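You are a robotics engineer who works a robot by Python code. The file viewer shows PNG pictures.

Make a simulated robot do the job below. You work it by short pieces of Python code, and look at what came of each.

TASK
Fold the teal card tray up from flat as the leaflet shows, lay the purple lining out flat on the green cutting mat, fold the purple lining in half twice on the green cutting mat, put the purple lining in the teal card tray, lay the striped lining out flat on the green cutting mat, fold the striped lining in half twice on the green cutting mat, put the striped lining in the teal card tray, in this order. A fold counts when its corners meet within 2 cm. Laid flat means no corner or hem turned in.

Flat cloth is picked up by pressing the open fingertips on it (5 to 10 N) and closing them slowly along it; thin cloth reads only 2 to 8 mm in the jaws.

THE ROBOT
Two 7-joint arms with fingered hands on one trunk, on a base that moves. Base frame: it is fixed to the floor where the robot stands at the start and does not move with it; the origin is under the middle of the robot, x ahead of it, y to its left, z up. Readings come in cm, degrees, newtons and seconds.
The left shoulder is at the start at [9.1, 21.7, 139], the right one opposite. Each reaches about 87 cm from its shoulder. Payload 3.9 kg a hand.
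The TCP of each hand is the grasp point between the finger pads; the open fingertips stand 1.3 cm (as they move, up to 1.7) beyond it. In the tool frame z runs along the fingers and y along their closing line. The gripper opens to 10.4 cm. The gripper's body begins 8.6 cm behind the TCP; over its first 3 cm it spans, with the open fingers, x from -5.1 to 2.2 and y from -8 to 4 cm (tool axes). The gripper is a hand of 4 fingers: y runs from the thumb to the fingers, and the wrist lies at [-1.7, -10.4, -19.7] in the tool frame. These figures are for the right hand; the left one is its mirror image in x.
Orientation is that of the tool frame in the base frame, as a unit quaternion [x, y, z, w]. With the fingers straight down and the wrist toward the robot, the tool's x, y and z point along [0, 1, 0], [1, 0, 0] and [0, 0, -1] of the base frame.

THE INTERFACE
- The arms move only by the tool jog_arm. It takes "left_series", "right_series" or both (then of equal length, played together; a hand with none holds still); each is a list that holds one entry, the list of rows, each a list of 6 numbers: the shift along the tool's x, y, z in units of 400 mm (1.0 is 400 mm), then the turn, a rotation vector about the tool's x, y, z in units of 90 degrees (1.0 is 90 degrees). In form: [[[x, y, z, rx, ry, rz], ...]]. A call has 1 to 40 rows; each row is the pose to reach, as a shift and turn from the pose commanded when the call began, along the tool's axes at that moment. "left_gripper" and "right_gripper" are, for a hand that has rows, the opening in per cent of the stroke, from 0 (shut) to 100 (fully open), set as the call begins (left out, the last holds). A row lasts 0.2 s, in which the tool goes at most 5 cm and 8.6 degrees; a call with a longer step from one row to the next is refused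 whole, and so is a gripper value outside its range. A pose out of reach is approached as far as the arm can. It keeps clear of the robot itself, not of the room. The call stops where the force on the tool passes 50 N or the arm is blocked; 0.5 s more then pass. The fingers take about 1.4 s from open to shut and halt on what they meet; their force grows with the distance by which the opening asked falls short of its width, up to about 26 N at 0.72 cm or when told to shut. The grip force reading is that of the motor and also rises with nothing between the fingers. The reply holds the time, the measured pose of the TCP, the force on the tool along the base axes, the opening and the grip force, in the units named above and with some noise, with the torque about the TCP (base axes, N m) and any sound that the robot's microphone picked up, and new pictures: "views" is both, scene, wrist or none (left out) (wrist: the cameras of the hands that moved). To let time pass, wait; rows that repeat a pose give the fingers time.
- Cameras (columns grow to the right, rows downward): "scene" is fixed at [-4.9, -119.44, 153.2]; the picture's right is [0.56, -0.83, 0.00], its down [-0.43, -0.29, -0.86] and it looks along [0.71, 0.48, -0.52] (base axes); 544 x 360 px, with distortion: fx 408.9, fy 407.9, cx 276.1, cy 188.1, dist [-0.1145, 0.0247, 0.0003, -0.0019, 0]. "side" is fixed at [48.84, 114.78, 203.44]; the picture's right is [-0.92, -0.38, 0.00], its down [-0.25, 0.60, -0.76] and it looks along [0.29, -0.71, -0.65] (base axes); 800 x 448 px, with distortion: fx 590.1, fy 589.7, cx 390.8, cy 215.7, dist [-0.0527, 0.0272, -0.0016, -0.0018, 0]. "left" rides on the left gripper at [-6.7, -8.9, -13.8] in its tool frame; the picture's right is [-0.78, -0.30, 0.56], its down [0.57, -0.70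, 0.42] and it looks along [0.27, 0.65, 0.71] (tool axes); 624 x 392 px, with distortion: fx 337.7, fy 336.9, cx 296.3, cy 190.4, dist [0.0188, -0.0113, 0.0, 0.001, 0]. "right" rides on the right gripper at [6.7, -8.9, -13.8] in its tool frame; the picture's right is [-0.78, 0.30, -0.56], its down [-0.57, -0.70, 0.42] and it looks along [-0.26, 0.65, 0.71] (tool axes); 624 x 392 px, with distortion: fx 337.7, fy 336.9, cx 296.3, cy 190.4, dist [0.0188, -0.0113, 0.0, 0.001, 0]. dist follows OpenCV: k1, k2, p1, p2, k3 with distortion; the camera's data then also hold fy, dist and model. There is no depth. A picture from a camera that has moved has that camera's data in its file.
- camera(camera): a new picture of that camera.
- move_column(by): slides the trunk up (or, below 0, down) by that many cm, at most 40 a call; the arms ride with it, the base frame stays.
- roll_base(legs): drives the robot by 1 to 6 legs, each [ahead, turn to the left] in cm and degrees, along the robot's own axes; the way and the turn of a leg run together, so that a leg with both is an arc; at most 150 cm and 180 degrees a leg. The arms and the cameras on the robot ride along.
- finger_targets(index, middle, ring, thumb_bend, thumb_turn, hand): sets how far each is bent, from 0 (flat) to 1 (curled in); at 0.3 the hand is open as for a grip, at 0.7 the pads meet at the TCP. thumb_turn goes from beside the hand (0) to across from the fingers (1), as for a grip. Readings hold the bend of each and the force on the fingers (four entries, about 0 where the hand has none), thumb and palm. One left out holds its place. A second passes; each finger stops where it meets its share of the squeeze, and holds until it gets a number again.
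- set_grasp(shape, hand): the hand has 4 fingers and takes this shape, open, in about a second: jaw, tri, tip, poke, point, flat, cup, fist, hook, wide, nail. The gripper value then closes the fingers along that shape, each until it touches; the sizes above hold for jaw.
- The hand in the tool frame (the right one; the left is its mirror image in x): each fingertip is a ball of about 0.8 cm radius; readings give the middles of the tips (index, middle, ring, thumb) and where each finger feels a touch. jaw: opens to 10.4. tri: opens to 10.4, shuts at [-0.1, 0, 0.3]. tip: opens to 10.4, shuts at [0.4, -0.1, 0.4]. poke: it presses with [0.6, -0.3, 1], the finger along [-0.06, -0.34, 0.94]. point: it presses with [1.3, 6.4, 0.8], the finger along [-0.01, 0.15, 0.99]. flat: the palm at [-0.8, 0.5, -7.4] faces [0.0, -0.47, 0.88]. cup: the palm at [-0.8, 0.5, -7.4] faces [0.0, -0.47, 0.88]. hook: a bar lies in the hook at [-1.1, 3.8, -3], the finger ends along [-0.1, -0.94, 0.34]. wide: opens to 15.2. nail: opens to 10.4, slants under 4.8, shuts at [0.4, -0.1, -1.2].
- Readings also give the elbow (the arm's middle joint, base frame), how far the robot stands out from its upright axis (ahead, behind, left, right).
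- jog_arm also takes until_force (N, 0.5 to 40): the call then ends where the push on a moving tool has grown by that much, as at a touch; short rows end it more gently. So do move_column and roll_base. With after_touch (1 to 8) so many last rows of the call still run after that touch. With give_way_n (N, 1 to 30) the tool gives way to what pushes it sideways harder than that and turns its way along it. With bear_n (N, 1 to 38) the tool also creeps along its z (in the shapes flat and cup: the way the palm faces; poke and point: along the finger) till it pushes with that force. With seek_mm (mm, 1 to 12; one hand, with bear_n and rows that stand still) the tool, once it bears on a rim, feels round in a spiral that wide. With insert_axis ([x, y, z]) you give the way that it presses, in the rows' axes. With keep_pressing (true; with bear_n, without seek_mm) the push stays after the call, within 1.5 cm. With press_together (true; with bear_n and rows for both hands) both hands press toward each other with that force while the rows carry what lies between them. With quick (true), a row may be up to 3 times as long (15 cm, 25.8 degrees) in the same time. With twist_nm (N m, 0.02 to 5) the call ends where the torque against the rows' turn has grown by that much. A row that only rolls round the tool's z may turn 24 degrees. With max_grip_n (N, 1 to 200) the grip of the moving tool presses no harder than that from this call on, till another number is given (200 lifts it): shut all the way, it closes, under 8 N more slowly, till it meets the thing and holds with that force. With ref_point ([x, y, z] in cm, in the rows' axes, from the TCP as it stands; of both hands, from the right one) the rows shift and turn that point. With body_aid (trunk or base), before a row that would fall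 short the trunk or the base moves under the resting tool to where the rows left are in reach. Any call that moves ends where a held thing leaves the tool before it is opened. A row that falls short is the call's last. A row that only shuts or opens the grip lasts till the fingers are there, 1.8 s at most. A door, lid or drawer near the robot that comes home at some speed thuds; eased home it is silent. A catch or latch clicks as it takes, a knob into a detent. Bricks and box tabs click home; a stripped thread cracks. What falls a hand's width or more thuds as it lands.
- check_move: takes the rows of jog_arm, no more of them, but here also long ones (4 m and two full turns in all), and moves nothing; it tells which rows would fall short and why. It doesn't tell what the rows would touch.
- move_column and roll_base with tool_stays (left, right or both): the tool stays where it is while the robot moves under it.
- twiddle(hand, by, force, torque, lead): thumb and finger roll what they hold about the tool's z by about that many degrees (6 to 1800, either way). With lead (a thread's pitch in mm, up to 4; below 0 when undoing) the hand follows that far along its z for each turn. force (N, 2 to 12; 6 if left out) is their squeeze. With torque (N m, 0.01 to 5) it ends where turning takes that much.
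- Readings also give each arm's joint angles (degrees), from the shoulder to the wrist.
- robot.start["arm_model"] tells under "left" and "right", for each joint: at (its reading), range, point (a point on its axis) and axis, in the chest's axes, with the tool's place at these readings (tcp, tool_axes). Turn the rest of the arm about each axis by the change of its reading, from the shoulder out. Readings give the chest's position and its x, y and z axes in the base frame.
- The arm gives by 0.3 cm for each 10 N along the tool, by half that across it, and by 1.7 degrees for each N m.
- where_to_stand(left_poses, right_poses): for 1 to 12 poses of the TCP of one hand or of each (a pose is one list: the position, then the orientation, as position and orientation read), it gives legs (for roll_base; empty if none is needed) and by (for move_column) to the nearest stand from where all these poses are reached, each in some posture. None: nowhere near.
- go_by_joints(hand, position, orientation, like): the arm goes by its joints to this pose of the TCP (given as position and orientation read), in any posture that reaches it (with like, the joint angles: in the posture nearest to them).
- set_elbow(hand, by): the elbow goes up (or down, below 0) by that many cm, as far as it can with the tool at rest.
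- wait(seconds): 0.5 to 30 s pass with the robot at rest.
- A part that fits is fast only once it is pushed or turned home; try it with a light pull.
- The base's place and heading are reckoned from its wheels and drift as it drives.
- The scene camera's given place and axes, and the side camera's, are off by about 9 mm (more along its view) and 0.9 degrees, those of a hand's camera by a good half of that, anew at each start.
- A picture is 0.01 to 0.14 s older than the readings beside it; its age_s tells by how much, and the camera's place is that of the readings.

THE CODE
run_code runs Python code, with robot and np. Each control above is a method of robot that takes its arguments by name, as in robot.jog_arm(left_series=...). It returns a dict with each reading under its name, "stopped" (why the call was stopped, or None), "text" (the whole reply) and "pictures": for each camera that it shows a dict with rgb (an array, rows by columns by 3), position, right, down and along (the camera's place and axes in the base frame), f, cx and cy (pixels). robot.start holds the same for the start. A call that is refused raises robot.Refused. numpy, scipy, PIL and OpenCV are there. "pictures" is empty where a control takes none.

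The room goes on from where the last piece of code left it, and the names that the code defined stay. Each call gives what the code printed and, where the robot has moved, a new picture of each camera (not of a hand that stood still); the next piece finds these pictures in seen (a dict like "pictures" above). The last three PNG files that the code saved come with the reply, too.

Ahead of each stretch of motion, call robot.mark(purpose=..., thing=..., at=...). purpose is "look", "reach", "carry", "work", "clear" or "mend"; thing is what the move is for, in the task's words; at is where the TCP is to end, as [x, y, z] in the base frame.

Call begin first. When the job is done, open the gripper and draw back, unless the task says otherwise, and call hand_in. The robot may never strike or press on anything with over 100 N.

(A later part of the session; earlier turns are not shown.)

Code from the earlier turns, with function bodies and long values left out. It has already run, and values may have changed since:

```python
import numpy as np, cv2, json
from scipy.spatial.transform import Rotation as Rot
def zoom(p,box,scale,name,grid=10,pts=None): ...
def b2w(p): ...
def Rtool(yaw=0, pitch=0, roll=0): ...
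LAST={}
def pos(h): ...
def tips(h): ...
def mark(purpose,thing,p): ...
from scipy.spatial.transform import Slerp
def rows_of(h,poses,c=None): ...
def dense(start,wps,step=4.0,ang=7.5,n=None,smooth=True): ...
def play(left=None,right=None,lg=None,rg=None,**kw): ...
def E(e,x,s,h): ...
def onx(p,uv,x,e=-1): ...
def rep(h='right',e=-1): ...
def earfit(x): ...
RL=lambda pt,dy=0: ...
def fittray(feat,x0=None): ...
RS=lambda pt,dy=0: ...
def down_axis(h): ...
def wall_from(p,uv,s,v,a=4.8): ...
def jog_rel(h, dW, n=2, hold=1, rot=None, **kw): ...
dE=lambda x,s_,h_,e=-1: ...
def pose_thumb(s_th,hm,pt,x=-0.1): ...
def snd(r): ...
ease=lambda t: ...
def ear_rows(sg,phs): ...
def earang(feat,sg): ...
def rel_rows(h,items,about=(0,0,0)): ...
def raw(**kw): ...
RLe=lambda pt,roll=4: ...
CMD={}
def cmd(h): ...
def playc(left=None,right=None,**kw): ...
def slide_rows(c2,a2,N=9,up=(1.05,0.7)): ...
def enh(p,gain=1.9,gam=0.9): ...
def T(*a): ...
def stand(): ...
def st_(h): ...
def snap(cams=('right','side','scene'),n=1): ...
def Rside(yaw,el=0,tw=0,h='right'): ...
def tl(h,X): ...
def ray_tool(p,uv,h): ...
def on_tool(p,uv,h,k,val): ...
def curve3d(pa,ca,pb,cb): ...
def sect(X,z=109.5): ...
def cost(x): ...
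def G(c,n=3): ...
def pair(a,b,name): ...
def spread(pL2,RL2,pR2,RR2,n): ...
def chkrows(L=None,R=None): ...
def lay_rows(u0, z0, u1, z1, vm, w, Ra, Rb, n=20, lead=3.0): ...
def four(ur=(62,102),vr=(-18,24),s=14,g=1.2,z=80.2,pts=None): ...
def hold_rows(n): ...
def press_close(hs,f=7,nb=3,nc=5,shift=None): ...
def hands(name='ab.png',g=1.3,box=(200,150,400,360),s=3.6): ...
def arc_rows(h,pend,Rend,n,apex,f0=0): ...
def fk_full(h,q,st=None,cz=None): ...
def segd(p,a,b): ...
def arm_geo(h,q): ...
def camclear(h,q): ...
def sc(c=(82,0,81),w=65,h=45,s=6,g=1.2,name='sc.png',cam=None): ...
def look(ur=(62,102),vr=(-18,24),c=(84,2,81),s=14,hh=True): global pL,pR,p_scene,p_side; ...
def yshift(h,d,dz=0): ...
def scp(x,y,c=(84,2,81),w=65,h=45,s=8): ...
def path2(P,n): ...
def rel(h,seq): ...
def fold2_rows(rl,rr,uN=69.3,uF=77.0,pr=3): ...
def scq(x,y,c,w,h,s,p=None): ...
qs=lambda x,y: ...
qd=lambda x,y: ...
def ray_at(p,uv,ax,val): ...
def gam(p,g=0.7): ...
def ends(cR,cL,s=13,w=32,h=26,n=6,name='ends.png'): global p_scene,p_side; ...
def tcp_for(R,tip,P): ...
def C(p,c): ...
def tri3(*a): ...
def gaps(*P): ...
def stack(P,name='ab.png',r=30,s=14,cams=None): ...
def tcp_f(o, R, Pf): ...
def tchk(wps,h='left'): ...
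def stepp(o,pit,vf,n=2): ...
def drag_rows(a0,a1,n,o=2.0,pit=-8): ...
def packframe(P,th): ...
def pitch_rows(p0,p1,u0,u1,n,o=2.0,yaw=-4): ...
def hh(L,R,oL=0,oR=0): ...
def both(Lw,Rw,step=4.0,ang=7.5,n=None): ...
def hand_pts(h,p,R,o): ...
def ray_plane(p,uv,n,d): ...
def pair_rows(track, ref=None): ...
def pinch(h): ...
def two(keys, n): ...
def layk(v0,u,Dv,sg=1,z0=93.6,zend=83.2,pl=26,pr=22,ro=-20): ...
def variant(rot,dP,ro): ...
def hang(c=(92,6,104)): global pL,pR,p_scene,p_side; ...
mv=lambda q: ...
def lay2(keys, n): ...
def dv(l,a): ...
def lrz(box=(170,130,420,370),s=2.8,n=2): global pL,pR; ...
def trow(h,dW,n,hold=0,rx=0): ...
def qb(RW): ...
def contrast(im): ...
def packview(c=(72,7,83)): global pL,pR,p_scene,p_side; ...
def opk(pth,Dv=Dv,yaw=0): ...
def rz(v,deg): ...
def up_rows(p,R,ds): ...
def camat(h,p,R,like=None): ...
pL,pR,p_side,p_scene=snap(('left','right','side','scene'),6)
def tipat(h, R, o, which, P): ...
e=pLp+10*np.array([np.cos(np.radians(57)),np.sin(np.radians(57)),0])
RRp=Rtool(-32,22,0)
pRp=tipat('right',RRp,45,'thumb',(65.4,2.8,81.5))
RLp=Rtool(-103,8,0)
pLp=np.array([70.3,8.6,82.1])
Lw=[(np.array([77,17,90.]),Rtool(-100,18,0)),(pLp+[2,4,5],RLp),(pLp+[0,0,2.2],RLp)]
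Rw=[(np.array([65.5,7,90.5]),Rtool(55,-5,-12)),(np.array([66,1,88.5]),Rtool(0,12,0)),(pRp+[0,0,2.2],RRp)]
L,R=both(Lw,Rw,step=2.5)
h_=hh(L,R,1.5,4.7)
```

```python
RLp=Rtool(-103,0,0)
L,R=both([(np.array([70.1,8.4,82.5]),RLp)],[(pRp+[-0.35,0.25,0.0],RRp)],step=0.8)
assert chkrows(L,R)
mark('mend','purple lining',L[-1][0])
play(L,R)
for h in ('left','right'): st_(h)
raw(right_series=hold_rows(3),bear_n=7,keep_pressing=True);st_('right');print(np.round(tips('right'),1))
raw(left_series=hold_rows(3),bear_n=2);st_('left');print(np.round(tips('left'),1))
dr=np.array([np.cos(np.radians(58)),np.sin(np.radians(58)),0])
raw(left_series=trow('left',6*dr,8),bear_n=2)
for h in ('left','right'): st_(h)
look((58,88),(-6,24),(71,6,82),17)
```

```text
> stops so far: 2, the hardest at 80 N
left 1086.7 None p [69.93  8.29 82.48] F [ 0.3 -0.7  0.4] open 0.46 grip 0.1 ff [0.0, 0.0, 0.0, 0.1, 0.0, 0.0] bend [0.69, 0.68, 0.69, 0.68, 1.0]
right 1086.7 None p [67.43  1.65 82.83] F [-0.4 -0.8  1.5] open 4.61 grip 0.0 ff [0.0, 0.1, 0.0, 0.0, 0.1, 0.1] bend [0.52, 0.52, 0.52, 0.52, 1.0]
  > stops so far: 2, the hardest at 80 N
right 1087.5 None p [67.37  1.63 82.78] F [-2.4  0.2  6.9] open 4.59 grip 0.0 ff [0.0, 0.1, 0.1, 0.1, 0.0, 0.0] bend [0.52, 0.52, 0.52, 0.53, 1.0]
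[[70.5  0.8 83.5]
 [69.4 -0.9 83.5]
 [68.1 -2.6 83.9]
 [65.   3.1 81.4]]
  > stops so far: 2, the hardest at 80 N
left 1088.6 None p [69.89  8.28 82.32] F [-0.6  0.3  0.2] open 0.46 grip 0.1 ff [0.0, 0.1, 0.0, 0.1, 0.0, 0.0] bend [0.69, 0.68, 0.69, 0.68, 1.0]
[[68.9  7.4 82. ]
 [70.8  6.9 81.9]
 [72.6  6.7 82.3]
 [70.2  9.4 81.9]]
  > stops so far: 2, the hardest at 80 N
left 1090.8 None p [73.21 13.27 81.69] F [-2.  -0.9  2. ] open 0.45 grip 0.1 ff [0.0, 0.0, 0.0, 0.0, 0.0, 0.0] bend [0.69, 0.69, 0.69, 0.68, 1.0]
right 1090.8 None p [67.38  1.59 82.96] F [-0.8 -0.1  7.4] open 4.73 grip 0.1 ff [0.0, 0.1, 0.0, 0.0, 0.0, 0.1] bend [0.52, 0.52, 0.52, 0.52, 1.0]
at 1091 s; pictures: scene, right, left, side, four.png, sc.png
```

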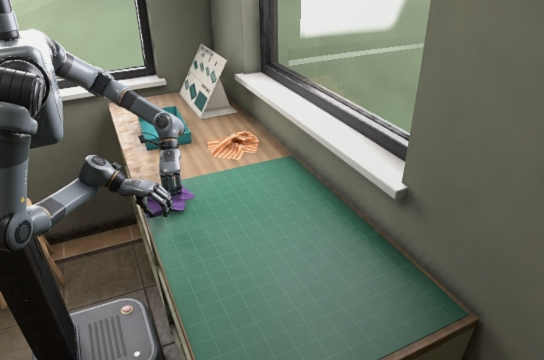

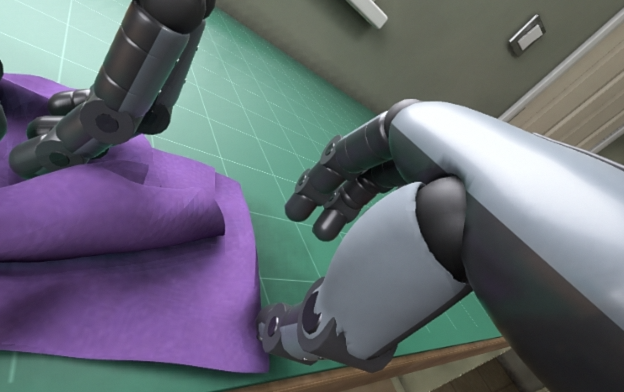

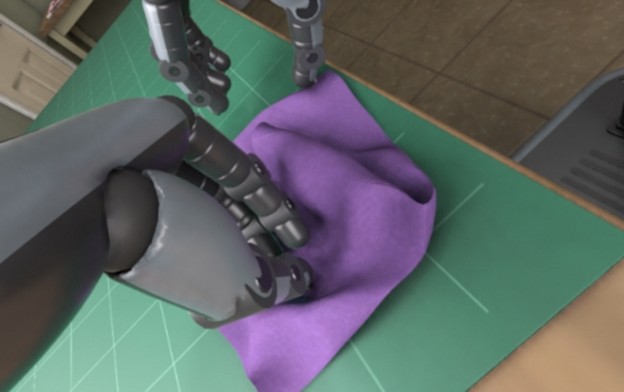

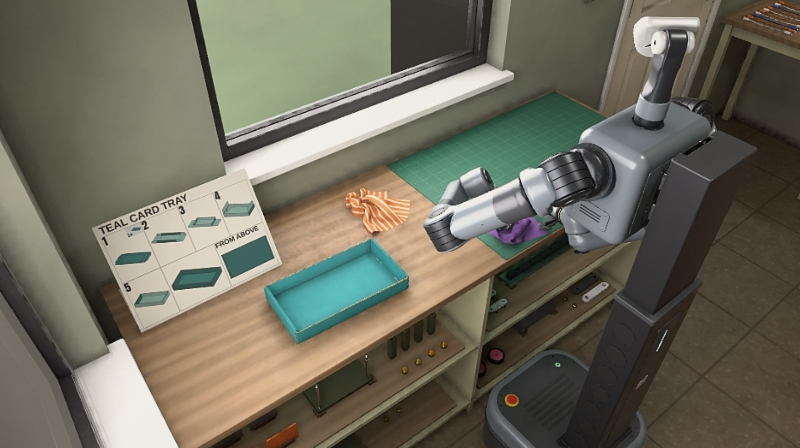

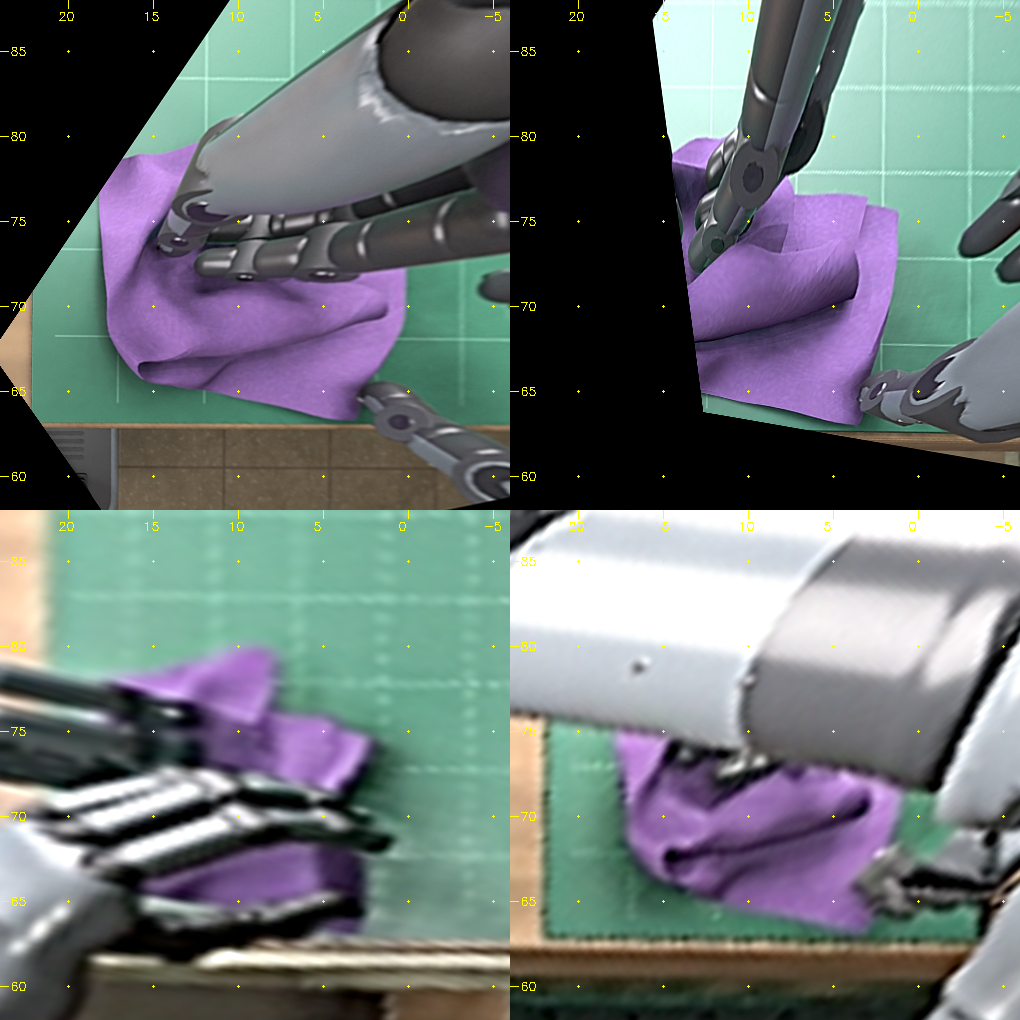

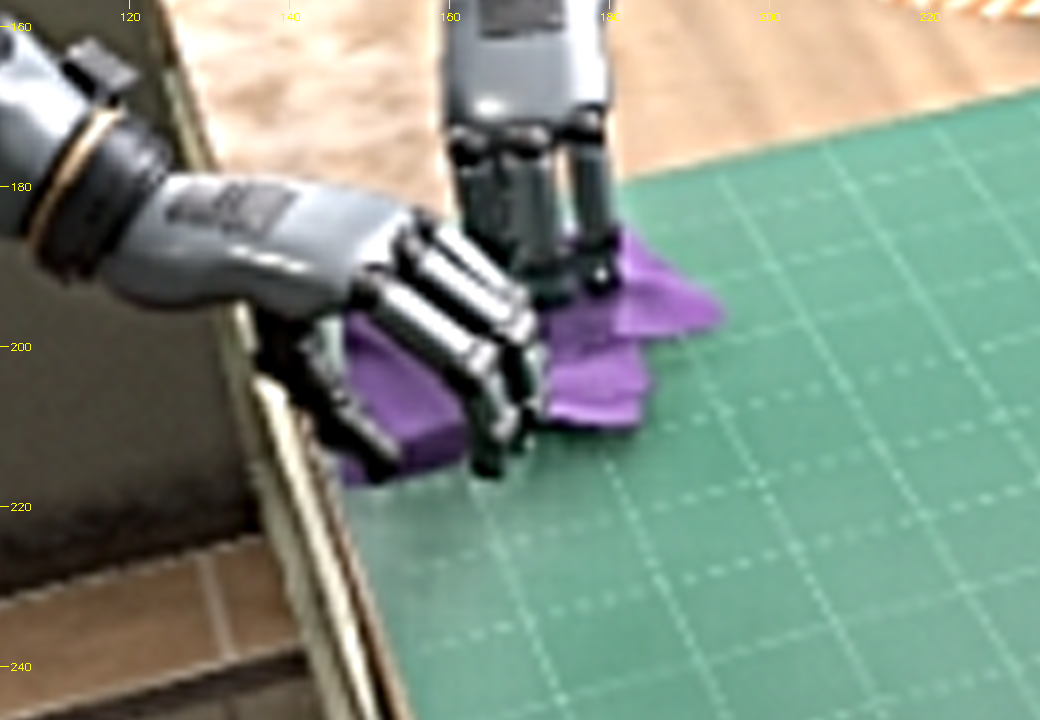

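```python
mark('mend','purple lining',pos('left')+[3.8,0,0])
raw(left_series=trow('left',[3.8,0.2,0],6),bear_n=2)
for h in ('left','right'): st_(h)
CMD['left']=None
a=pos('left')
L=dense(cmd('left'),[(a+[0,0,2.5],None),(np.array([79.5,13,88.5]),Rtool(-97,4,0))],step=1.5)
assert chkrows(L)
play(L,None,40)
look((60,90),(-6,24),(74,8,82),17)
```

```text
> stops so far: 2, the hardest at 80 N
left 1092.8 None p [76.98 13.72 81.73] F [-1.3 -0.2  2. ] open 0.46 grip 0.0 ff [0.0, 0.0, 0.1, 0.0, 0.0, 0.1] bend [0.68, 0.68, 0.69, 0.68, 1.0]
right 1092.8 None p [67.42  1.61 82.98] F [-0.1 -1.   6.8] open 4.73 grip 0.1 ff [0.0, 0.1, 0.1, 0.0, 0.1, 0.0] bend [0.52, 0.52, 0.52, 0.51, 1.0]
  > stops so far: 2, the hardest at 80 N
at 1095 s; pictures: scene, left, side, four.png, sc.png
```

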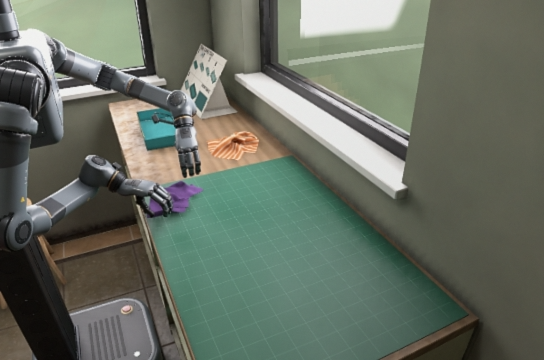

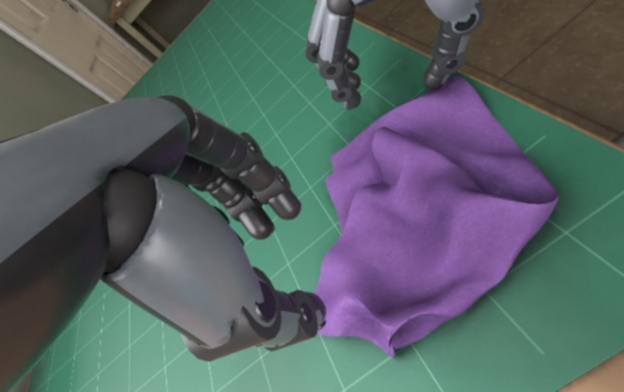

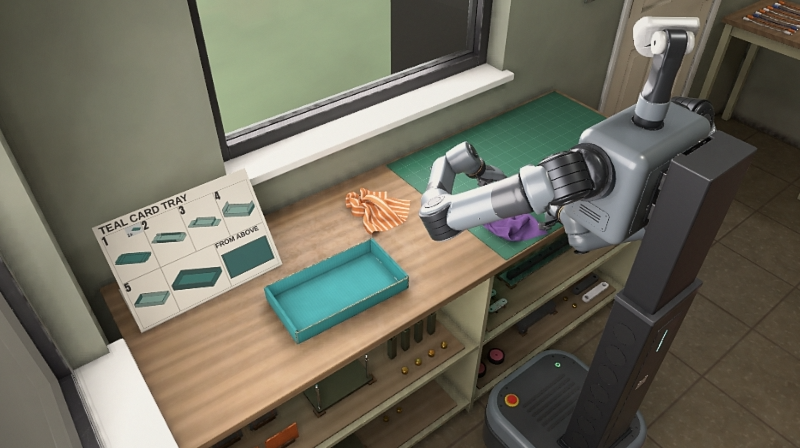

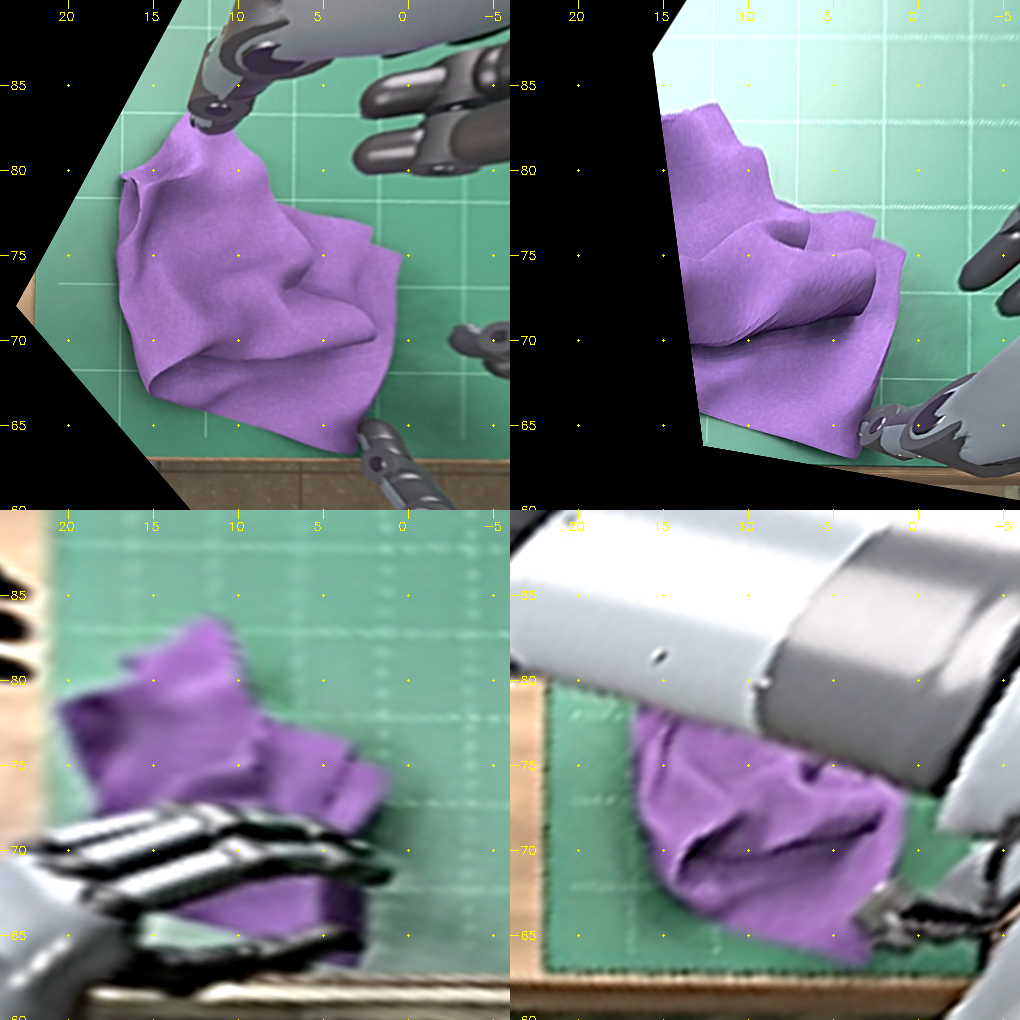

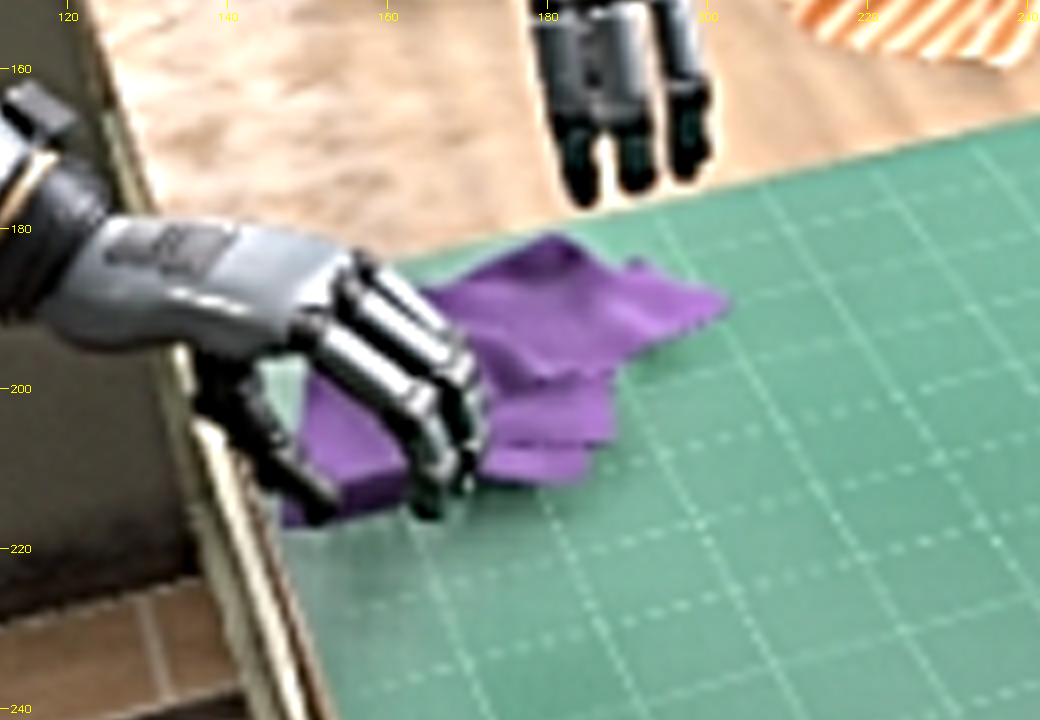

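```python
RL=Rtool(-33,0.5,0)
yv=RL.apply([0,1,0]);pf=np.array([81.9,11.3,0]);pT=pf-yv*2.62;pT[2]=82.3;print(pT)
L=dense(cmd('left'),[(pT+[0,0,3.2],RL),(pT,RL)],step=1.6)
Rn=[cmd('right')]*len(L);print(min(hh(L,Rn,3.6,4.7)));assert chkrows(L) and min(hh(L,Rn,3.6,4.7))[0]>1.9
mark('mend','purple lining',pT)
play(L,None,35);st_('left');print(np.round(tips('left'),1))
look((64,94),(-4,26),(78,10,82),17)
```

```text
[79.70276678 12.72689994 82.3       ]
(3.5, 39, 38)
  > stops so far: 2, the hardest at 80 N
left 1097.3 None p [79.55 12.82 82.27] F [-0.5  0.5  0. ] open 3.61 grip 0.0 ff [0.0, 0.1, 0.0, 0.0, 0.0, 0.1] bend [0.56, 0.56, 0.56, 0.57, 1.0]
[[81.2 10.7 81.9]
 [82.3 12.3 82. ]
 [83.4 14.1 82.2]
 [77.3 14.2 81.9]]
at 1097 s; pictures: scene, left, side, four.png, sc.png
```

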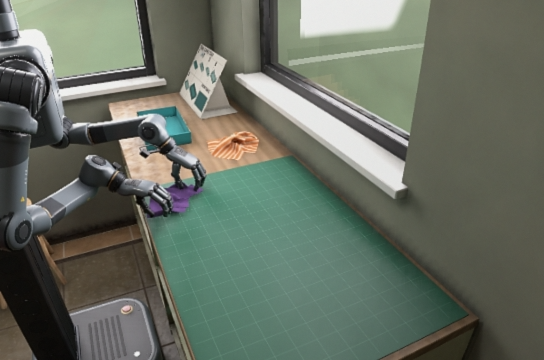

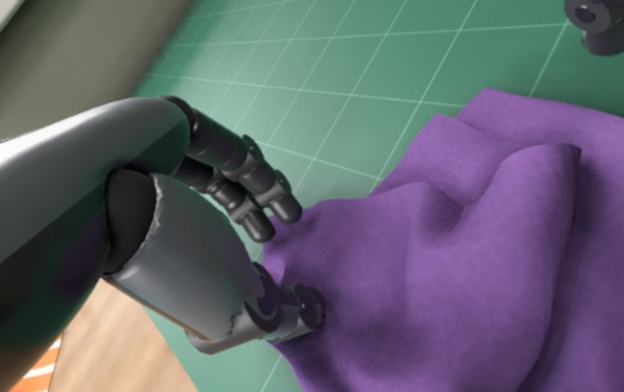

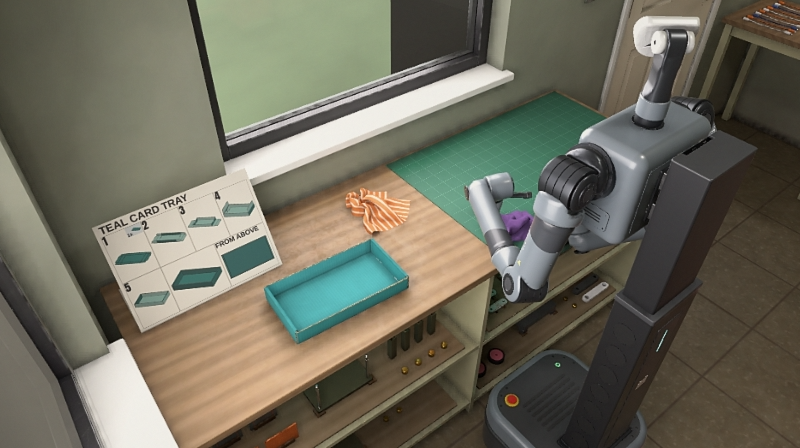

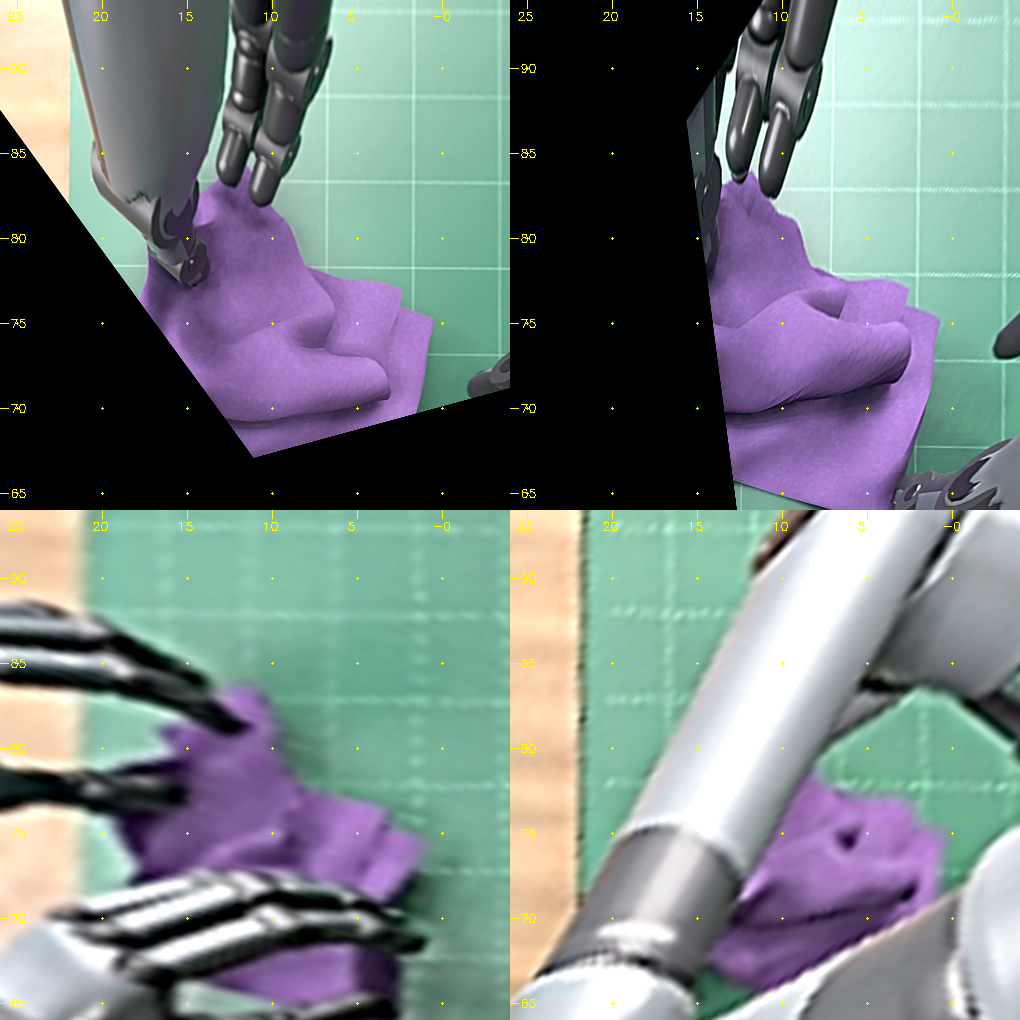

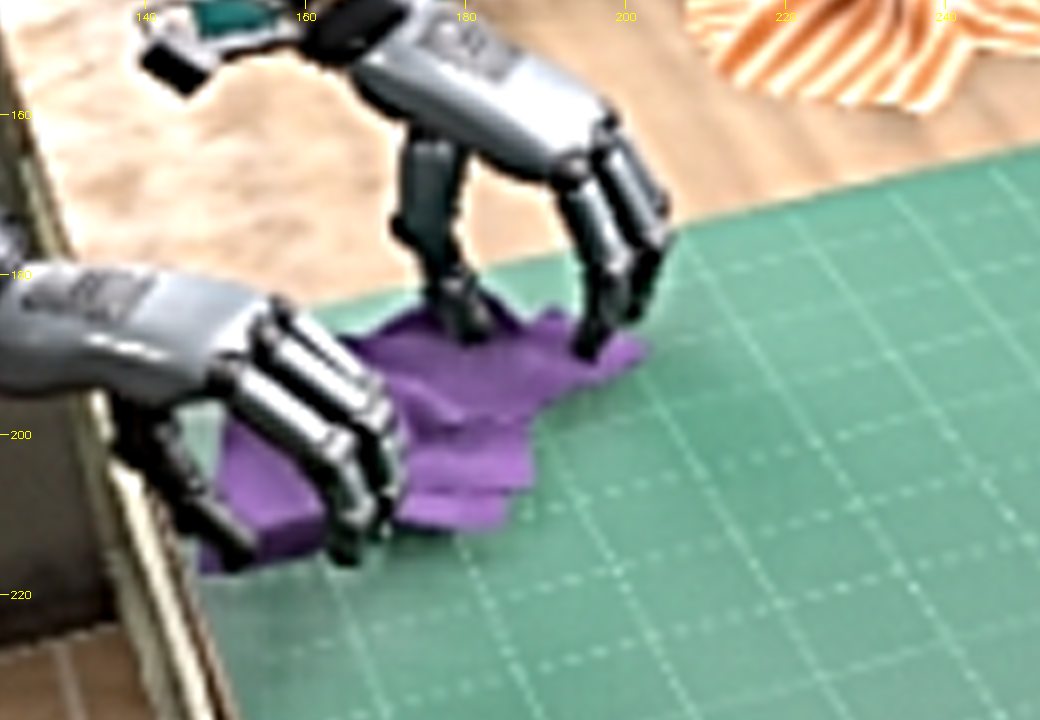

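```python
mark('mend','purple lining',pos('left')+[3.9,1.6,-0.6])
raw(left_series=hold_rows(3),bear_n=5);st_('left')
raw(left_series=trow('left',[3.9,1.6,0],6),bear_n=5);st_('left')
press_close(['left'],7,2,5)
CMD['left']=None;a=pos('left')
L=dense(cmd('left'),[(a+[0,0,2],None),(a+[0,-0.5,6],None)],step=1.0)
play(L);st_('left');st_('right')
look((60,94),(-6,26),(78,10,84),15)
```

```text
> stops so far: 2, the hardest at 80 N
left 1098.2 None p [79.55 12.85 81.72] F [-0.7  0.2  4.4] open 3.66 grip 0.1 ff [0.0, 0.1, 0.1, 0.1, 0.1, 0.0] bend [0.56, 0.56, 0.56, 0.57, 1.0]
  > stops so far: 2, the hardest at 80 N
left 1099.9 None p [83.51 14.42 81.55] F [ 0.1 -0.9  4. ] open 2.64 grip 1.7 ff [0.0, 0.0, 0.1, 0.0, 2.5, 0.0] bend [0.61, 0.59, 0.63, 0.61, 1.0]
  > stops so far: 2, the hardest at 80 N
left 1100.6 None p [83.65 14.35 81.5 ] F [-0.4  0.1  7.6] open 2.61 grip 0.9 ff [0.0, 0.0, 0.1, 0.0, 5.2, 0.0] bend [0.61, 0.6, 0.65, 0.6, 1.0]
  > stops so far: 2, the hardest at 80 N
left 1102.3 None p [83.53 14.39 81.6 ] F [-0.3 -0.5  8.6] open 0.99 grip 25.9 ff [0.0, 0.0, 0.0, 0.0, 0.0, 0.0] bend [0.7, 0.68, 0.7, 0.68, 1.0]
  > stops so far: 2, the hardest at 80 N
left 1104.2 None p [83.44 13.91 87.32] F [ 0.  -0.7 -1. ] open 0.14 grip 25.9 ff [0.1, 0.0, 0.0, 0.0, 0.0, 0.0] bend [0.68, 0.69, 0.71, 0.72, 1.0]
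right 1104.2 None p [67.39  1.61 82.99] F [ 0.  -1.6  7.7] open 4.69 grip 0.1 ff [0.0, 0.0, 0.0, 0.0, 0.0, 0.1] bend [0.52, 0.52, 0.52, 0.53, 1.0]
at 1104 s; pictures: scene, left, side, four.png, sc.png
```

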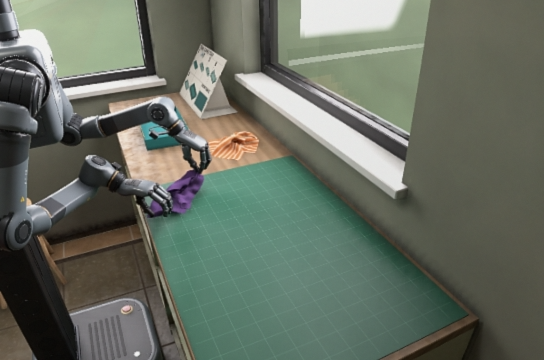

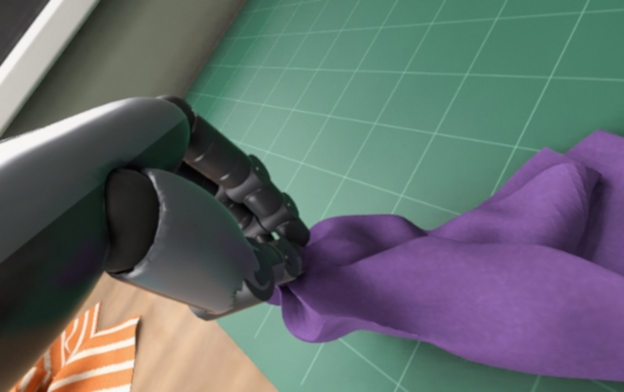

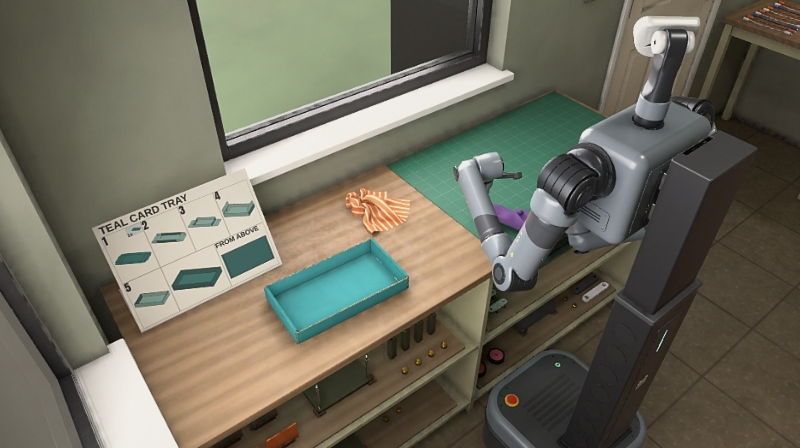

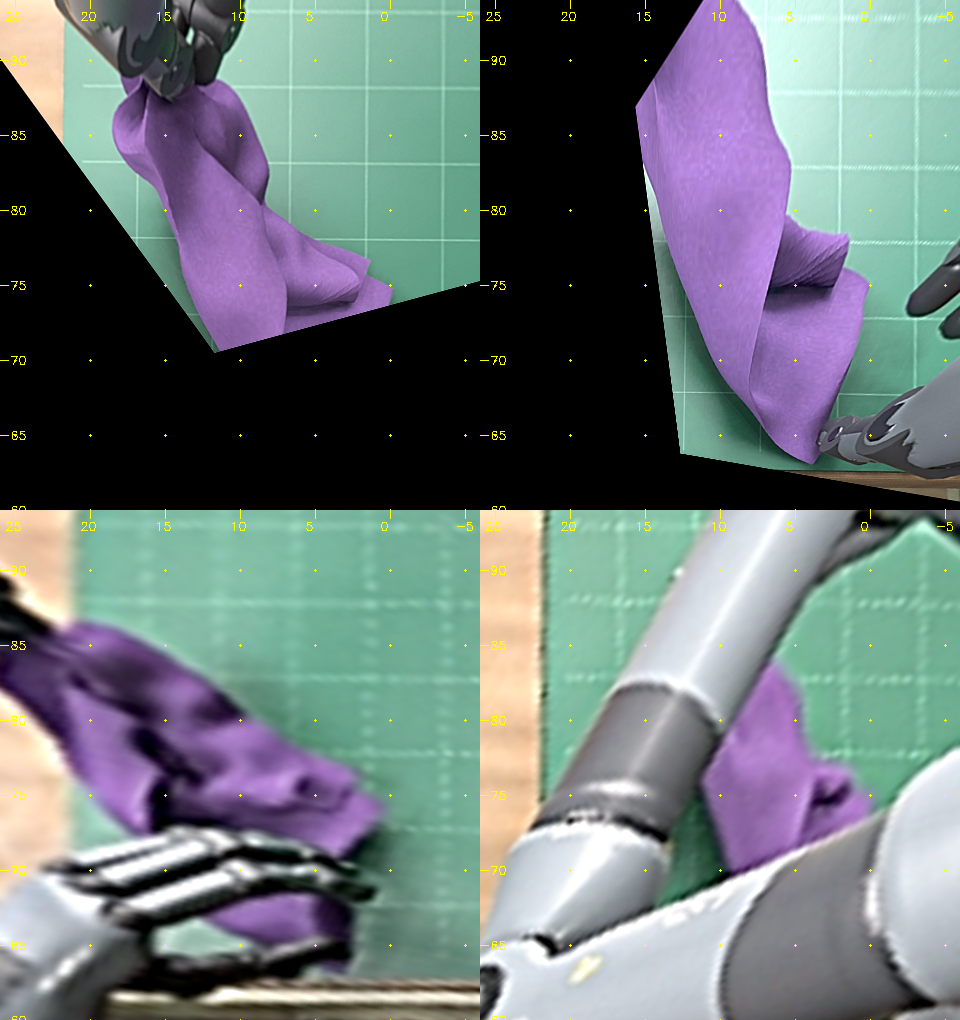

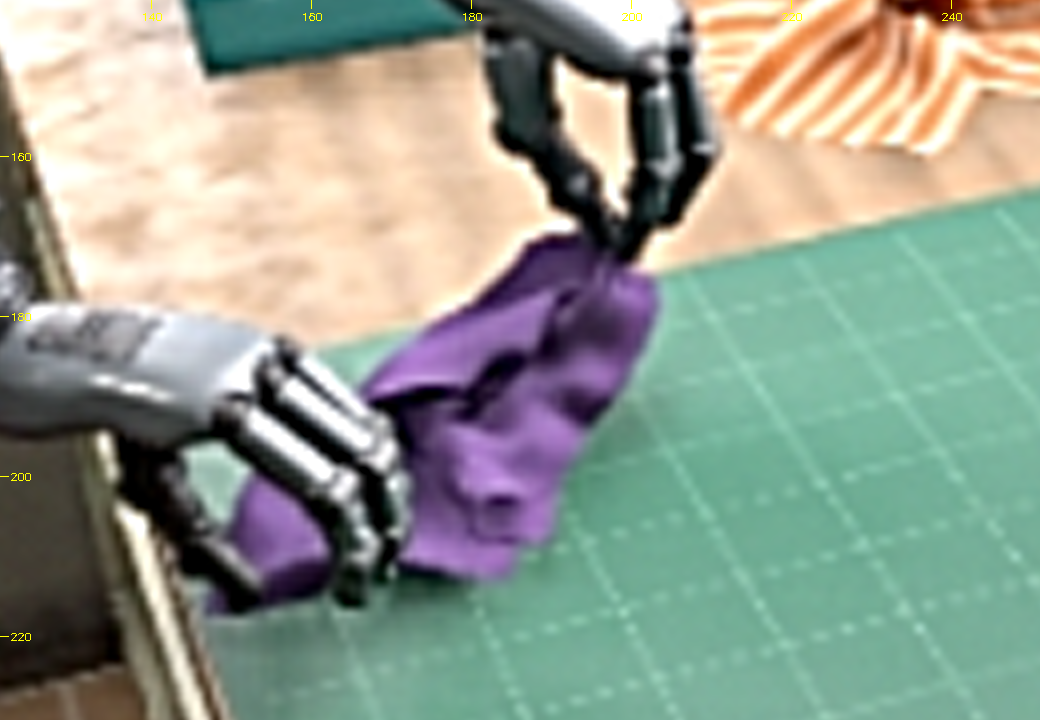

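```python
RL2=Rtool(-15,10,0)
L=dense(cmd('left'),[(np.array([82,11,93.]),Rtool(-28,4,0)),(np.array([78.5,5.5,99.5]),RL2)],step=2)
Rn=[cmd('right')]*len(L);h_=hh(L,Rn,0,4.7);print(h_);assert chkrows(L)
```

```text
[(9.7, 38, 33), (9.7, 38, 33), (10.0, 38, 33), (10.1, 38, 33), (10.2, 38, 34), (10.5, 38, 34), (10.7, 25, 7), (10.6, 25, 7)]
left hand would fall short: row 2, 3, 4, 5, 6, 7, 8 (row 2: joint 5, 7 at its end (1 is at the shoulder); short by 1.1 cm and 1.0 degrees; another posture of the arm reaches the last pose; with body_aid the robot looks for a place from which the rows are in reach)
left fingertips at the last pose, as now bent (base frame): [[71.0, -36.0, 99.3], [72.2, -34.6, 99.3], [73.2, -32.9, 99.6], [70.6, -34.6, 99.5]]
Traceback (most recent call last):
  File "code439", line 3, in <module>
    Rn=[cmd('right')]*len(L);h_=hh(L,Rn,0,4.7);print(h_);assert chkrows(L)
                                                                ~~~~~~~^^^
AssertionError
at 1104 s; pictures: scene, side
```

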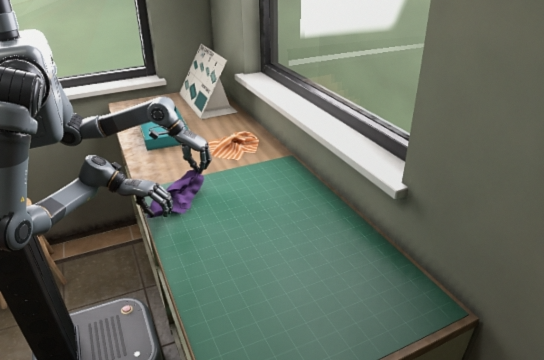

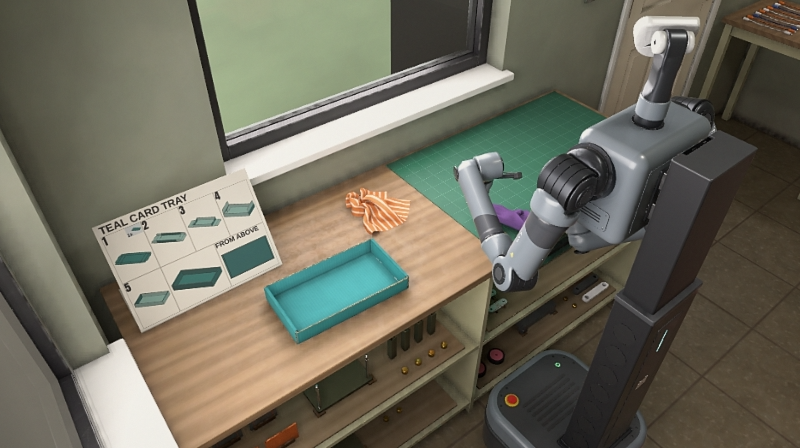

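```python
print([k for k in LAST.keys()])
print(LAST.get('left_joints'),LAST.get('right_joints'))
print([ (j['range']) for j in robot.start['arm_model']['left']['joints']] if 'joints' in robot.start['arm_model']['left'] else robot.start['arm_model']['left'])
def tryl(h,wps,step=2):
    L=dense(cmd(h),wps,step=step);t=robot.check_move(**{h+'_series':[rows_of(h,L)]})['text']
    return 'fall short' not in t, t.split('\n')[0][:160]
for Y,P_,Ro in [(-33,20,0),(-33,35,0),(-33,20,-20),(-15,35,0),(-50,20,0),(-33,10,-25)]:
    R_=Rtool(Y,P_,Ro)
    print(Y,P_,Ro,tryl('left',[(np.array([82,11,93.]),Slerp([0,1],Rot.concatenate([cmd('left')[1],R_]))(0.6)),(np.array([78.5,5.5,99.5]),R_)]))
```

```text
['stopped', 'text', 'time_s', 'left_position', 'left_orientation', 'left_contact_force', 'left_wrist_torque', 'left_opening', 'left_grip_force', 'left_shape', 'left_bend', 'left_finger forces', 'left_fingertips', 'left_joint angles', 'left_elbow', 'right_position', 'right_orientation', 'right_contact_force', 'right_wrist_torque', 'right_opening', 'right_grip_force', 'right_shape', 'right_bend', 'right_finger forces', 'right_fingertips', 'right_joint angles', 'right_elbow', 'trunk travel left (down, up)', 'robot x, y, heading', 'stands out', 'chest position', 'chest axes', "left joints allow a turn about the tool's z of", 'left_touch', 'stopped in row 8 (left hand)', 'left_mean force', 'left_still pressing with', 'right_mean force', 'right hand out of reach, approached as far as the arm can', "right joints allow a turn about the tool's z of", 'right_touch', 'stopped in row 11 (right hand)', 'stopped in row 7 (right hand)', 'stopped in row 3 (left hand)', 'heard', 'right_still pressing with', 'stops so far', 'stopped in row 12 (right hand)', 'cut short', 'stopped in row 9 (left hand)',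 'stopped in row 4 (right hand)', 'stopped in row 6 (right hand)', 'left hand out of reach, approached as far as the arm can']
None None
{'at': [93.07, 29.22, -72.95, 80.2, -118.86, 79.46, -107.54], 'range': [[-66.0, 170.0], [-23.0, 147.0], [-147.0, 147.0], [2.0, 144.0], [-164.0, 164.0], [-115.0, 115.0], [-172.0, 172.0]], 'point': [[6.98, 15.37, 0.01], [9.03, 21.69, 2.07], [17.5, 23.28, 3.04], [37.82, 24.07, 5.34], [44.38, 14.88, 6.02], [47.73, -8.7, 3.24], [51.04, -8.7, -1.15]], 'axis': [[0.0, -0.9554, -0.2954], [-0.0537, -0.295, 0.954], [-0.9766, -0.1836, -0.1117], [0.1123, 0.0071, -0.9936], [-0.3469, 0.9374, -0.0325], [0.7613, 0.3016, 0.5739], [-0.602, 0.0, 0.7985]], 'slides': [False, False, False, False, False, False, False], 'tcp': [58.18, -10.38, -16.41], 'tool_axes': [[-0.0002, 1.0, -0.0002], [1.0, 0.0002, 0.0002], [0.0002, -0.0002, -1.0]]}
-33 20 0 (False, 'left hand would fall short: row 5, 6, 7, 8 (row 5: joint 5, 7 at its end (1 is at the shoulder); short by 1.1 cm and 1.0 degrees; another posture of the arm rea')
-33 35 0 (True, 'every row is in reach')
-33 20 -20 (True, 'every row is in reach')
-15 35 0 (False, 'left hand would fall short: row 2, 3, 4, 5, 6, 7, 8 (row 2: joint 5, 7 at its end (1 is at the shoulder); short by 2.1 cm and 7.0 degrees; another posture of th')
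-50 20 0 (True, 'every row is in reach')
-33 10 -25 (True, 'every row is in reach')
at 1104 s; pictures: scene, side
```

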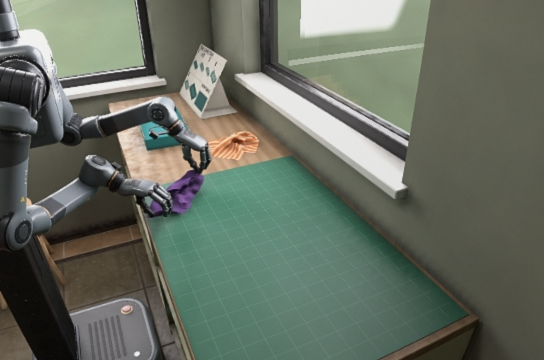

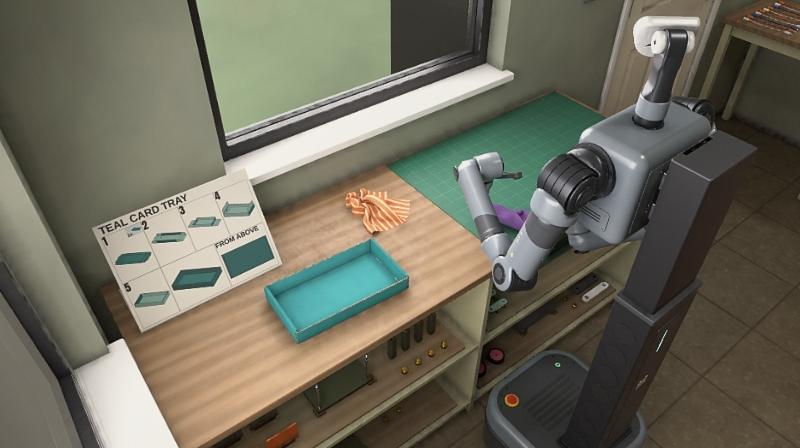

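```python
print(LAST['left_joint angles'],LAST['right_joint angles'],np.round(b2w(np.array(LAST['left_elbow'])),1),np.round(b2w(np.array(LAST['chest position'])),1))
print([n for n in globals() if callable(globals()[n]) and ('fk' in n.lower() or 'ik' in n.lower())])
```

```text
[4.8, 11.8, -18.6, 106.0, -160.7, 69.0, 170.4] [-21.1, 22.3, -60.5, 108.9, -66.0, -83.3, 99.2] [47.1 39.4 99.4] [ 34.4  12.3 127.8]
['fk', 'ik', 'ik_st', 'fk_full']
at 1104 s; pictures: none, as the robot has not moved
```

```python
RL2=Rtool(-50,20,0)
L=dense(cmd('left'),[(np.array([82,11,93.]),Rtool(-43,12,0)),(np.array([78.5,5.5,99.5]),RL2)],step=1.8)
Rn=[cmd('right')]*len(L);h_=hh(L,Rn,0,4.7);assert chkrows(L) and min(h_)[0]>3
mark('mend','purple lining',L[-1][0])
play(L);st_('left');st_('right')
hang((75,5,90))
```

```text
> stops so far: 2, the hardest at 80 N
left 1106.5 None p [78.53  5.38 99.43] F [-0.7 -0.3 -0.4] open 0.05 grip 26.2 ff [0.1, 0.0, 0.0, 0.0, 0.1, 0.0] bend [0.69, 0.7, 0.71, 0.73, 1.0]
right 1106.5 None p [67.38  1.6  82.92] F [ 0.1 -1.3  5.2] open 4.72 grip 0.0 ff [0.0, 0.0, 0.0, 0.0, 0.0, 0.0] bend [0.52, 0.52, 0.52, 0.5, 1.0]
at 1107 s; pictures: scene, left, side, sd.png, a.png, lr.png
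```

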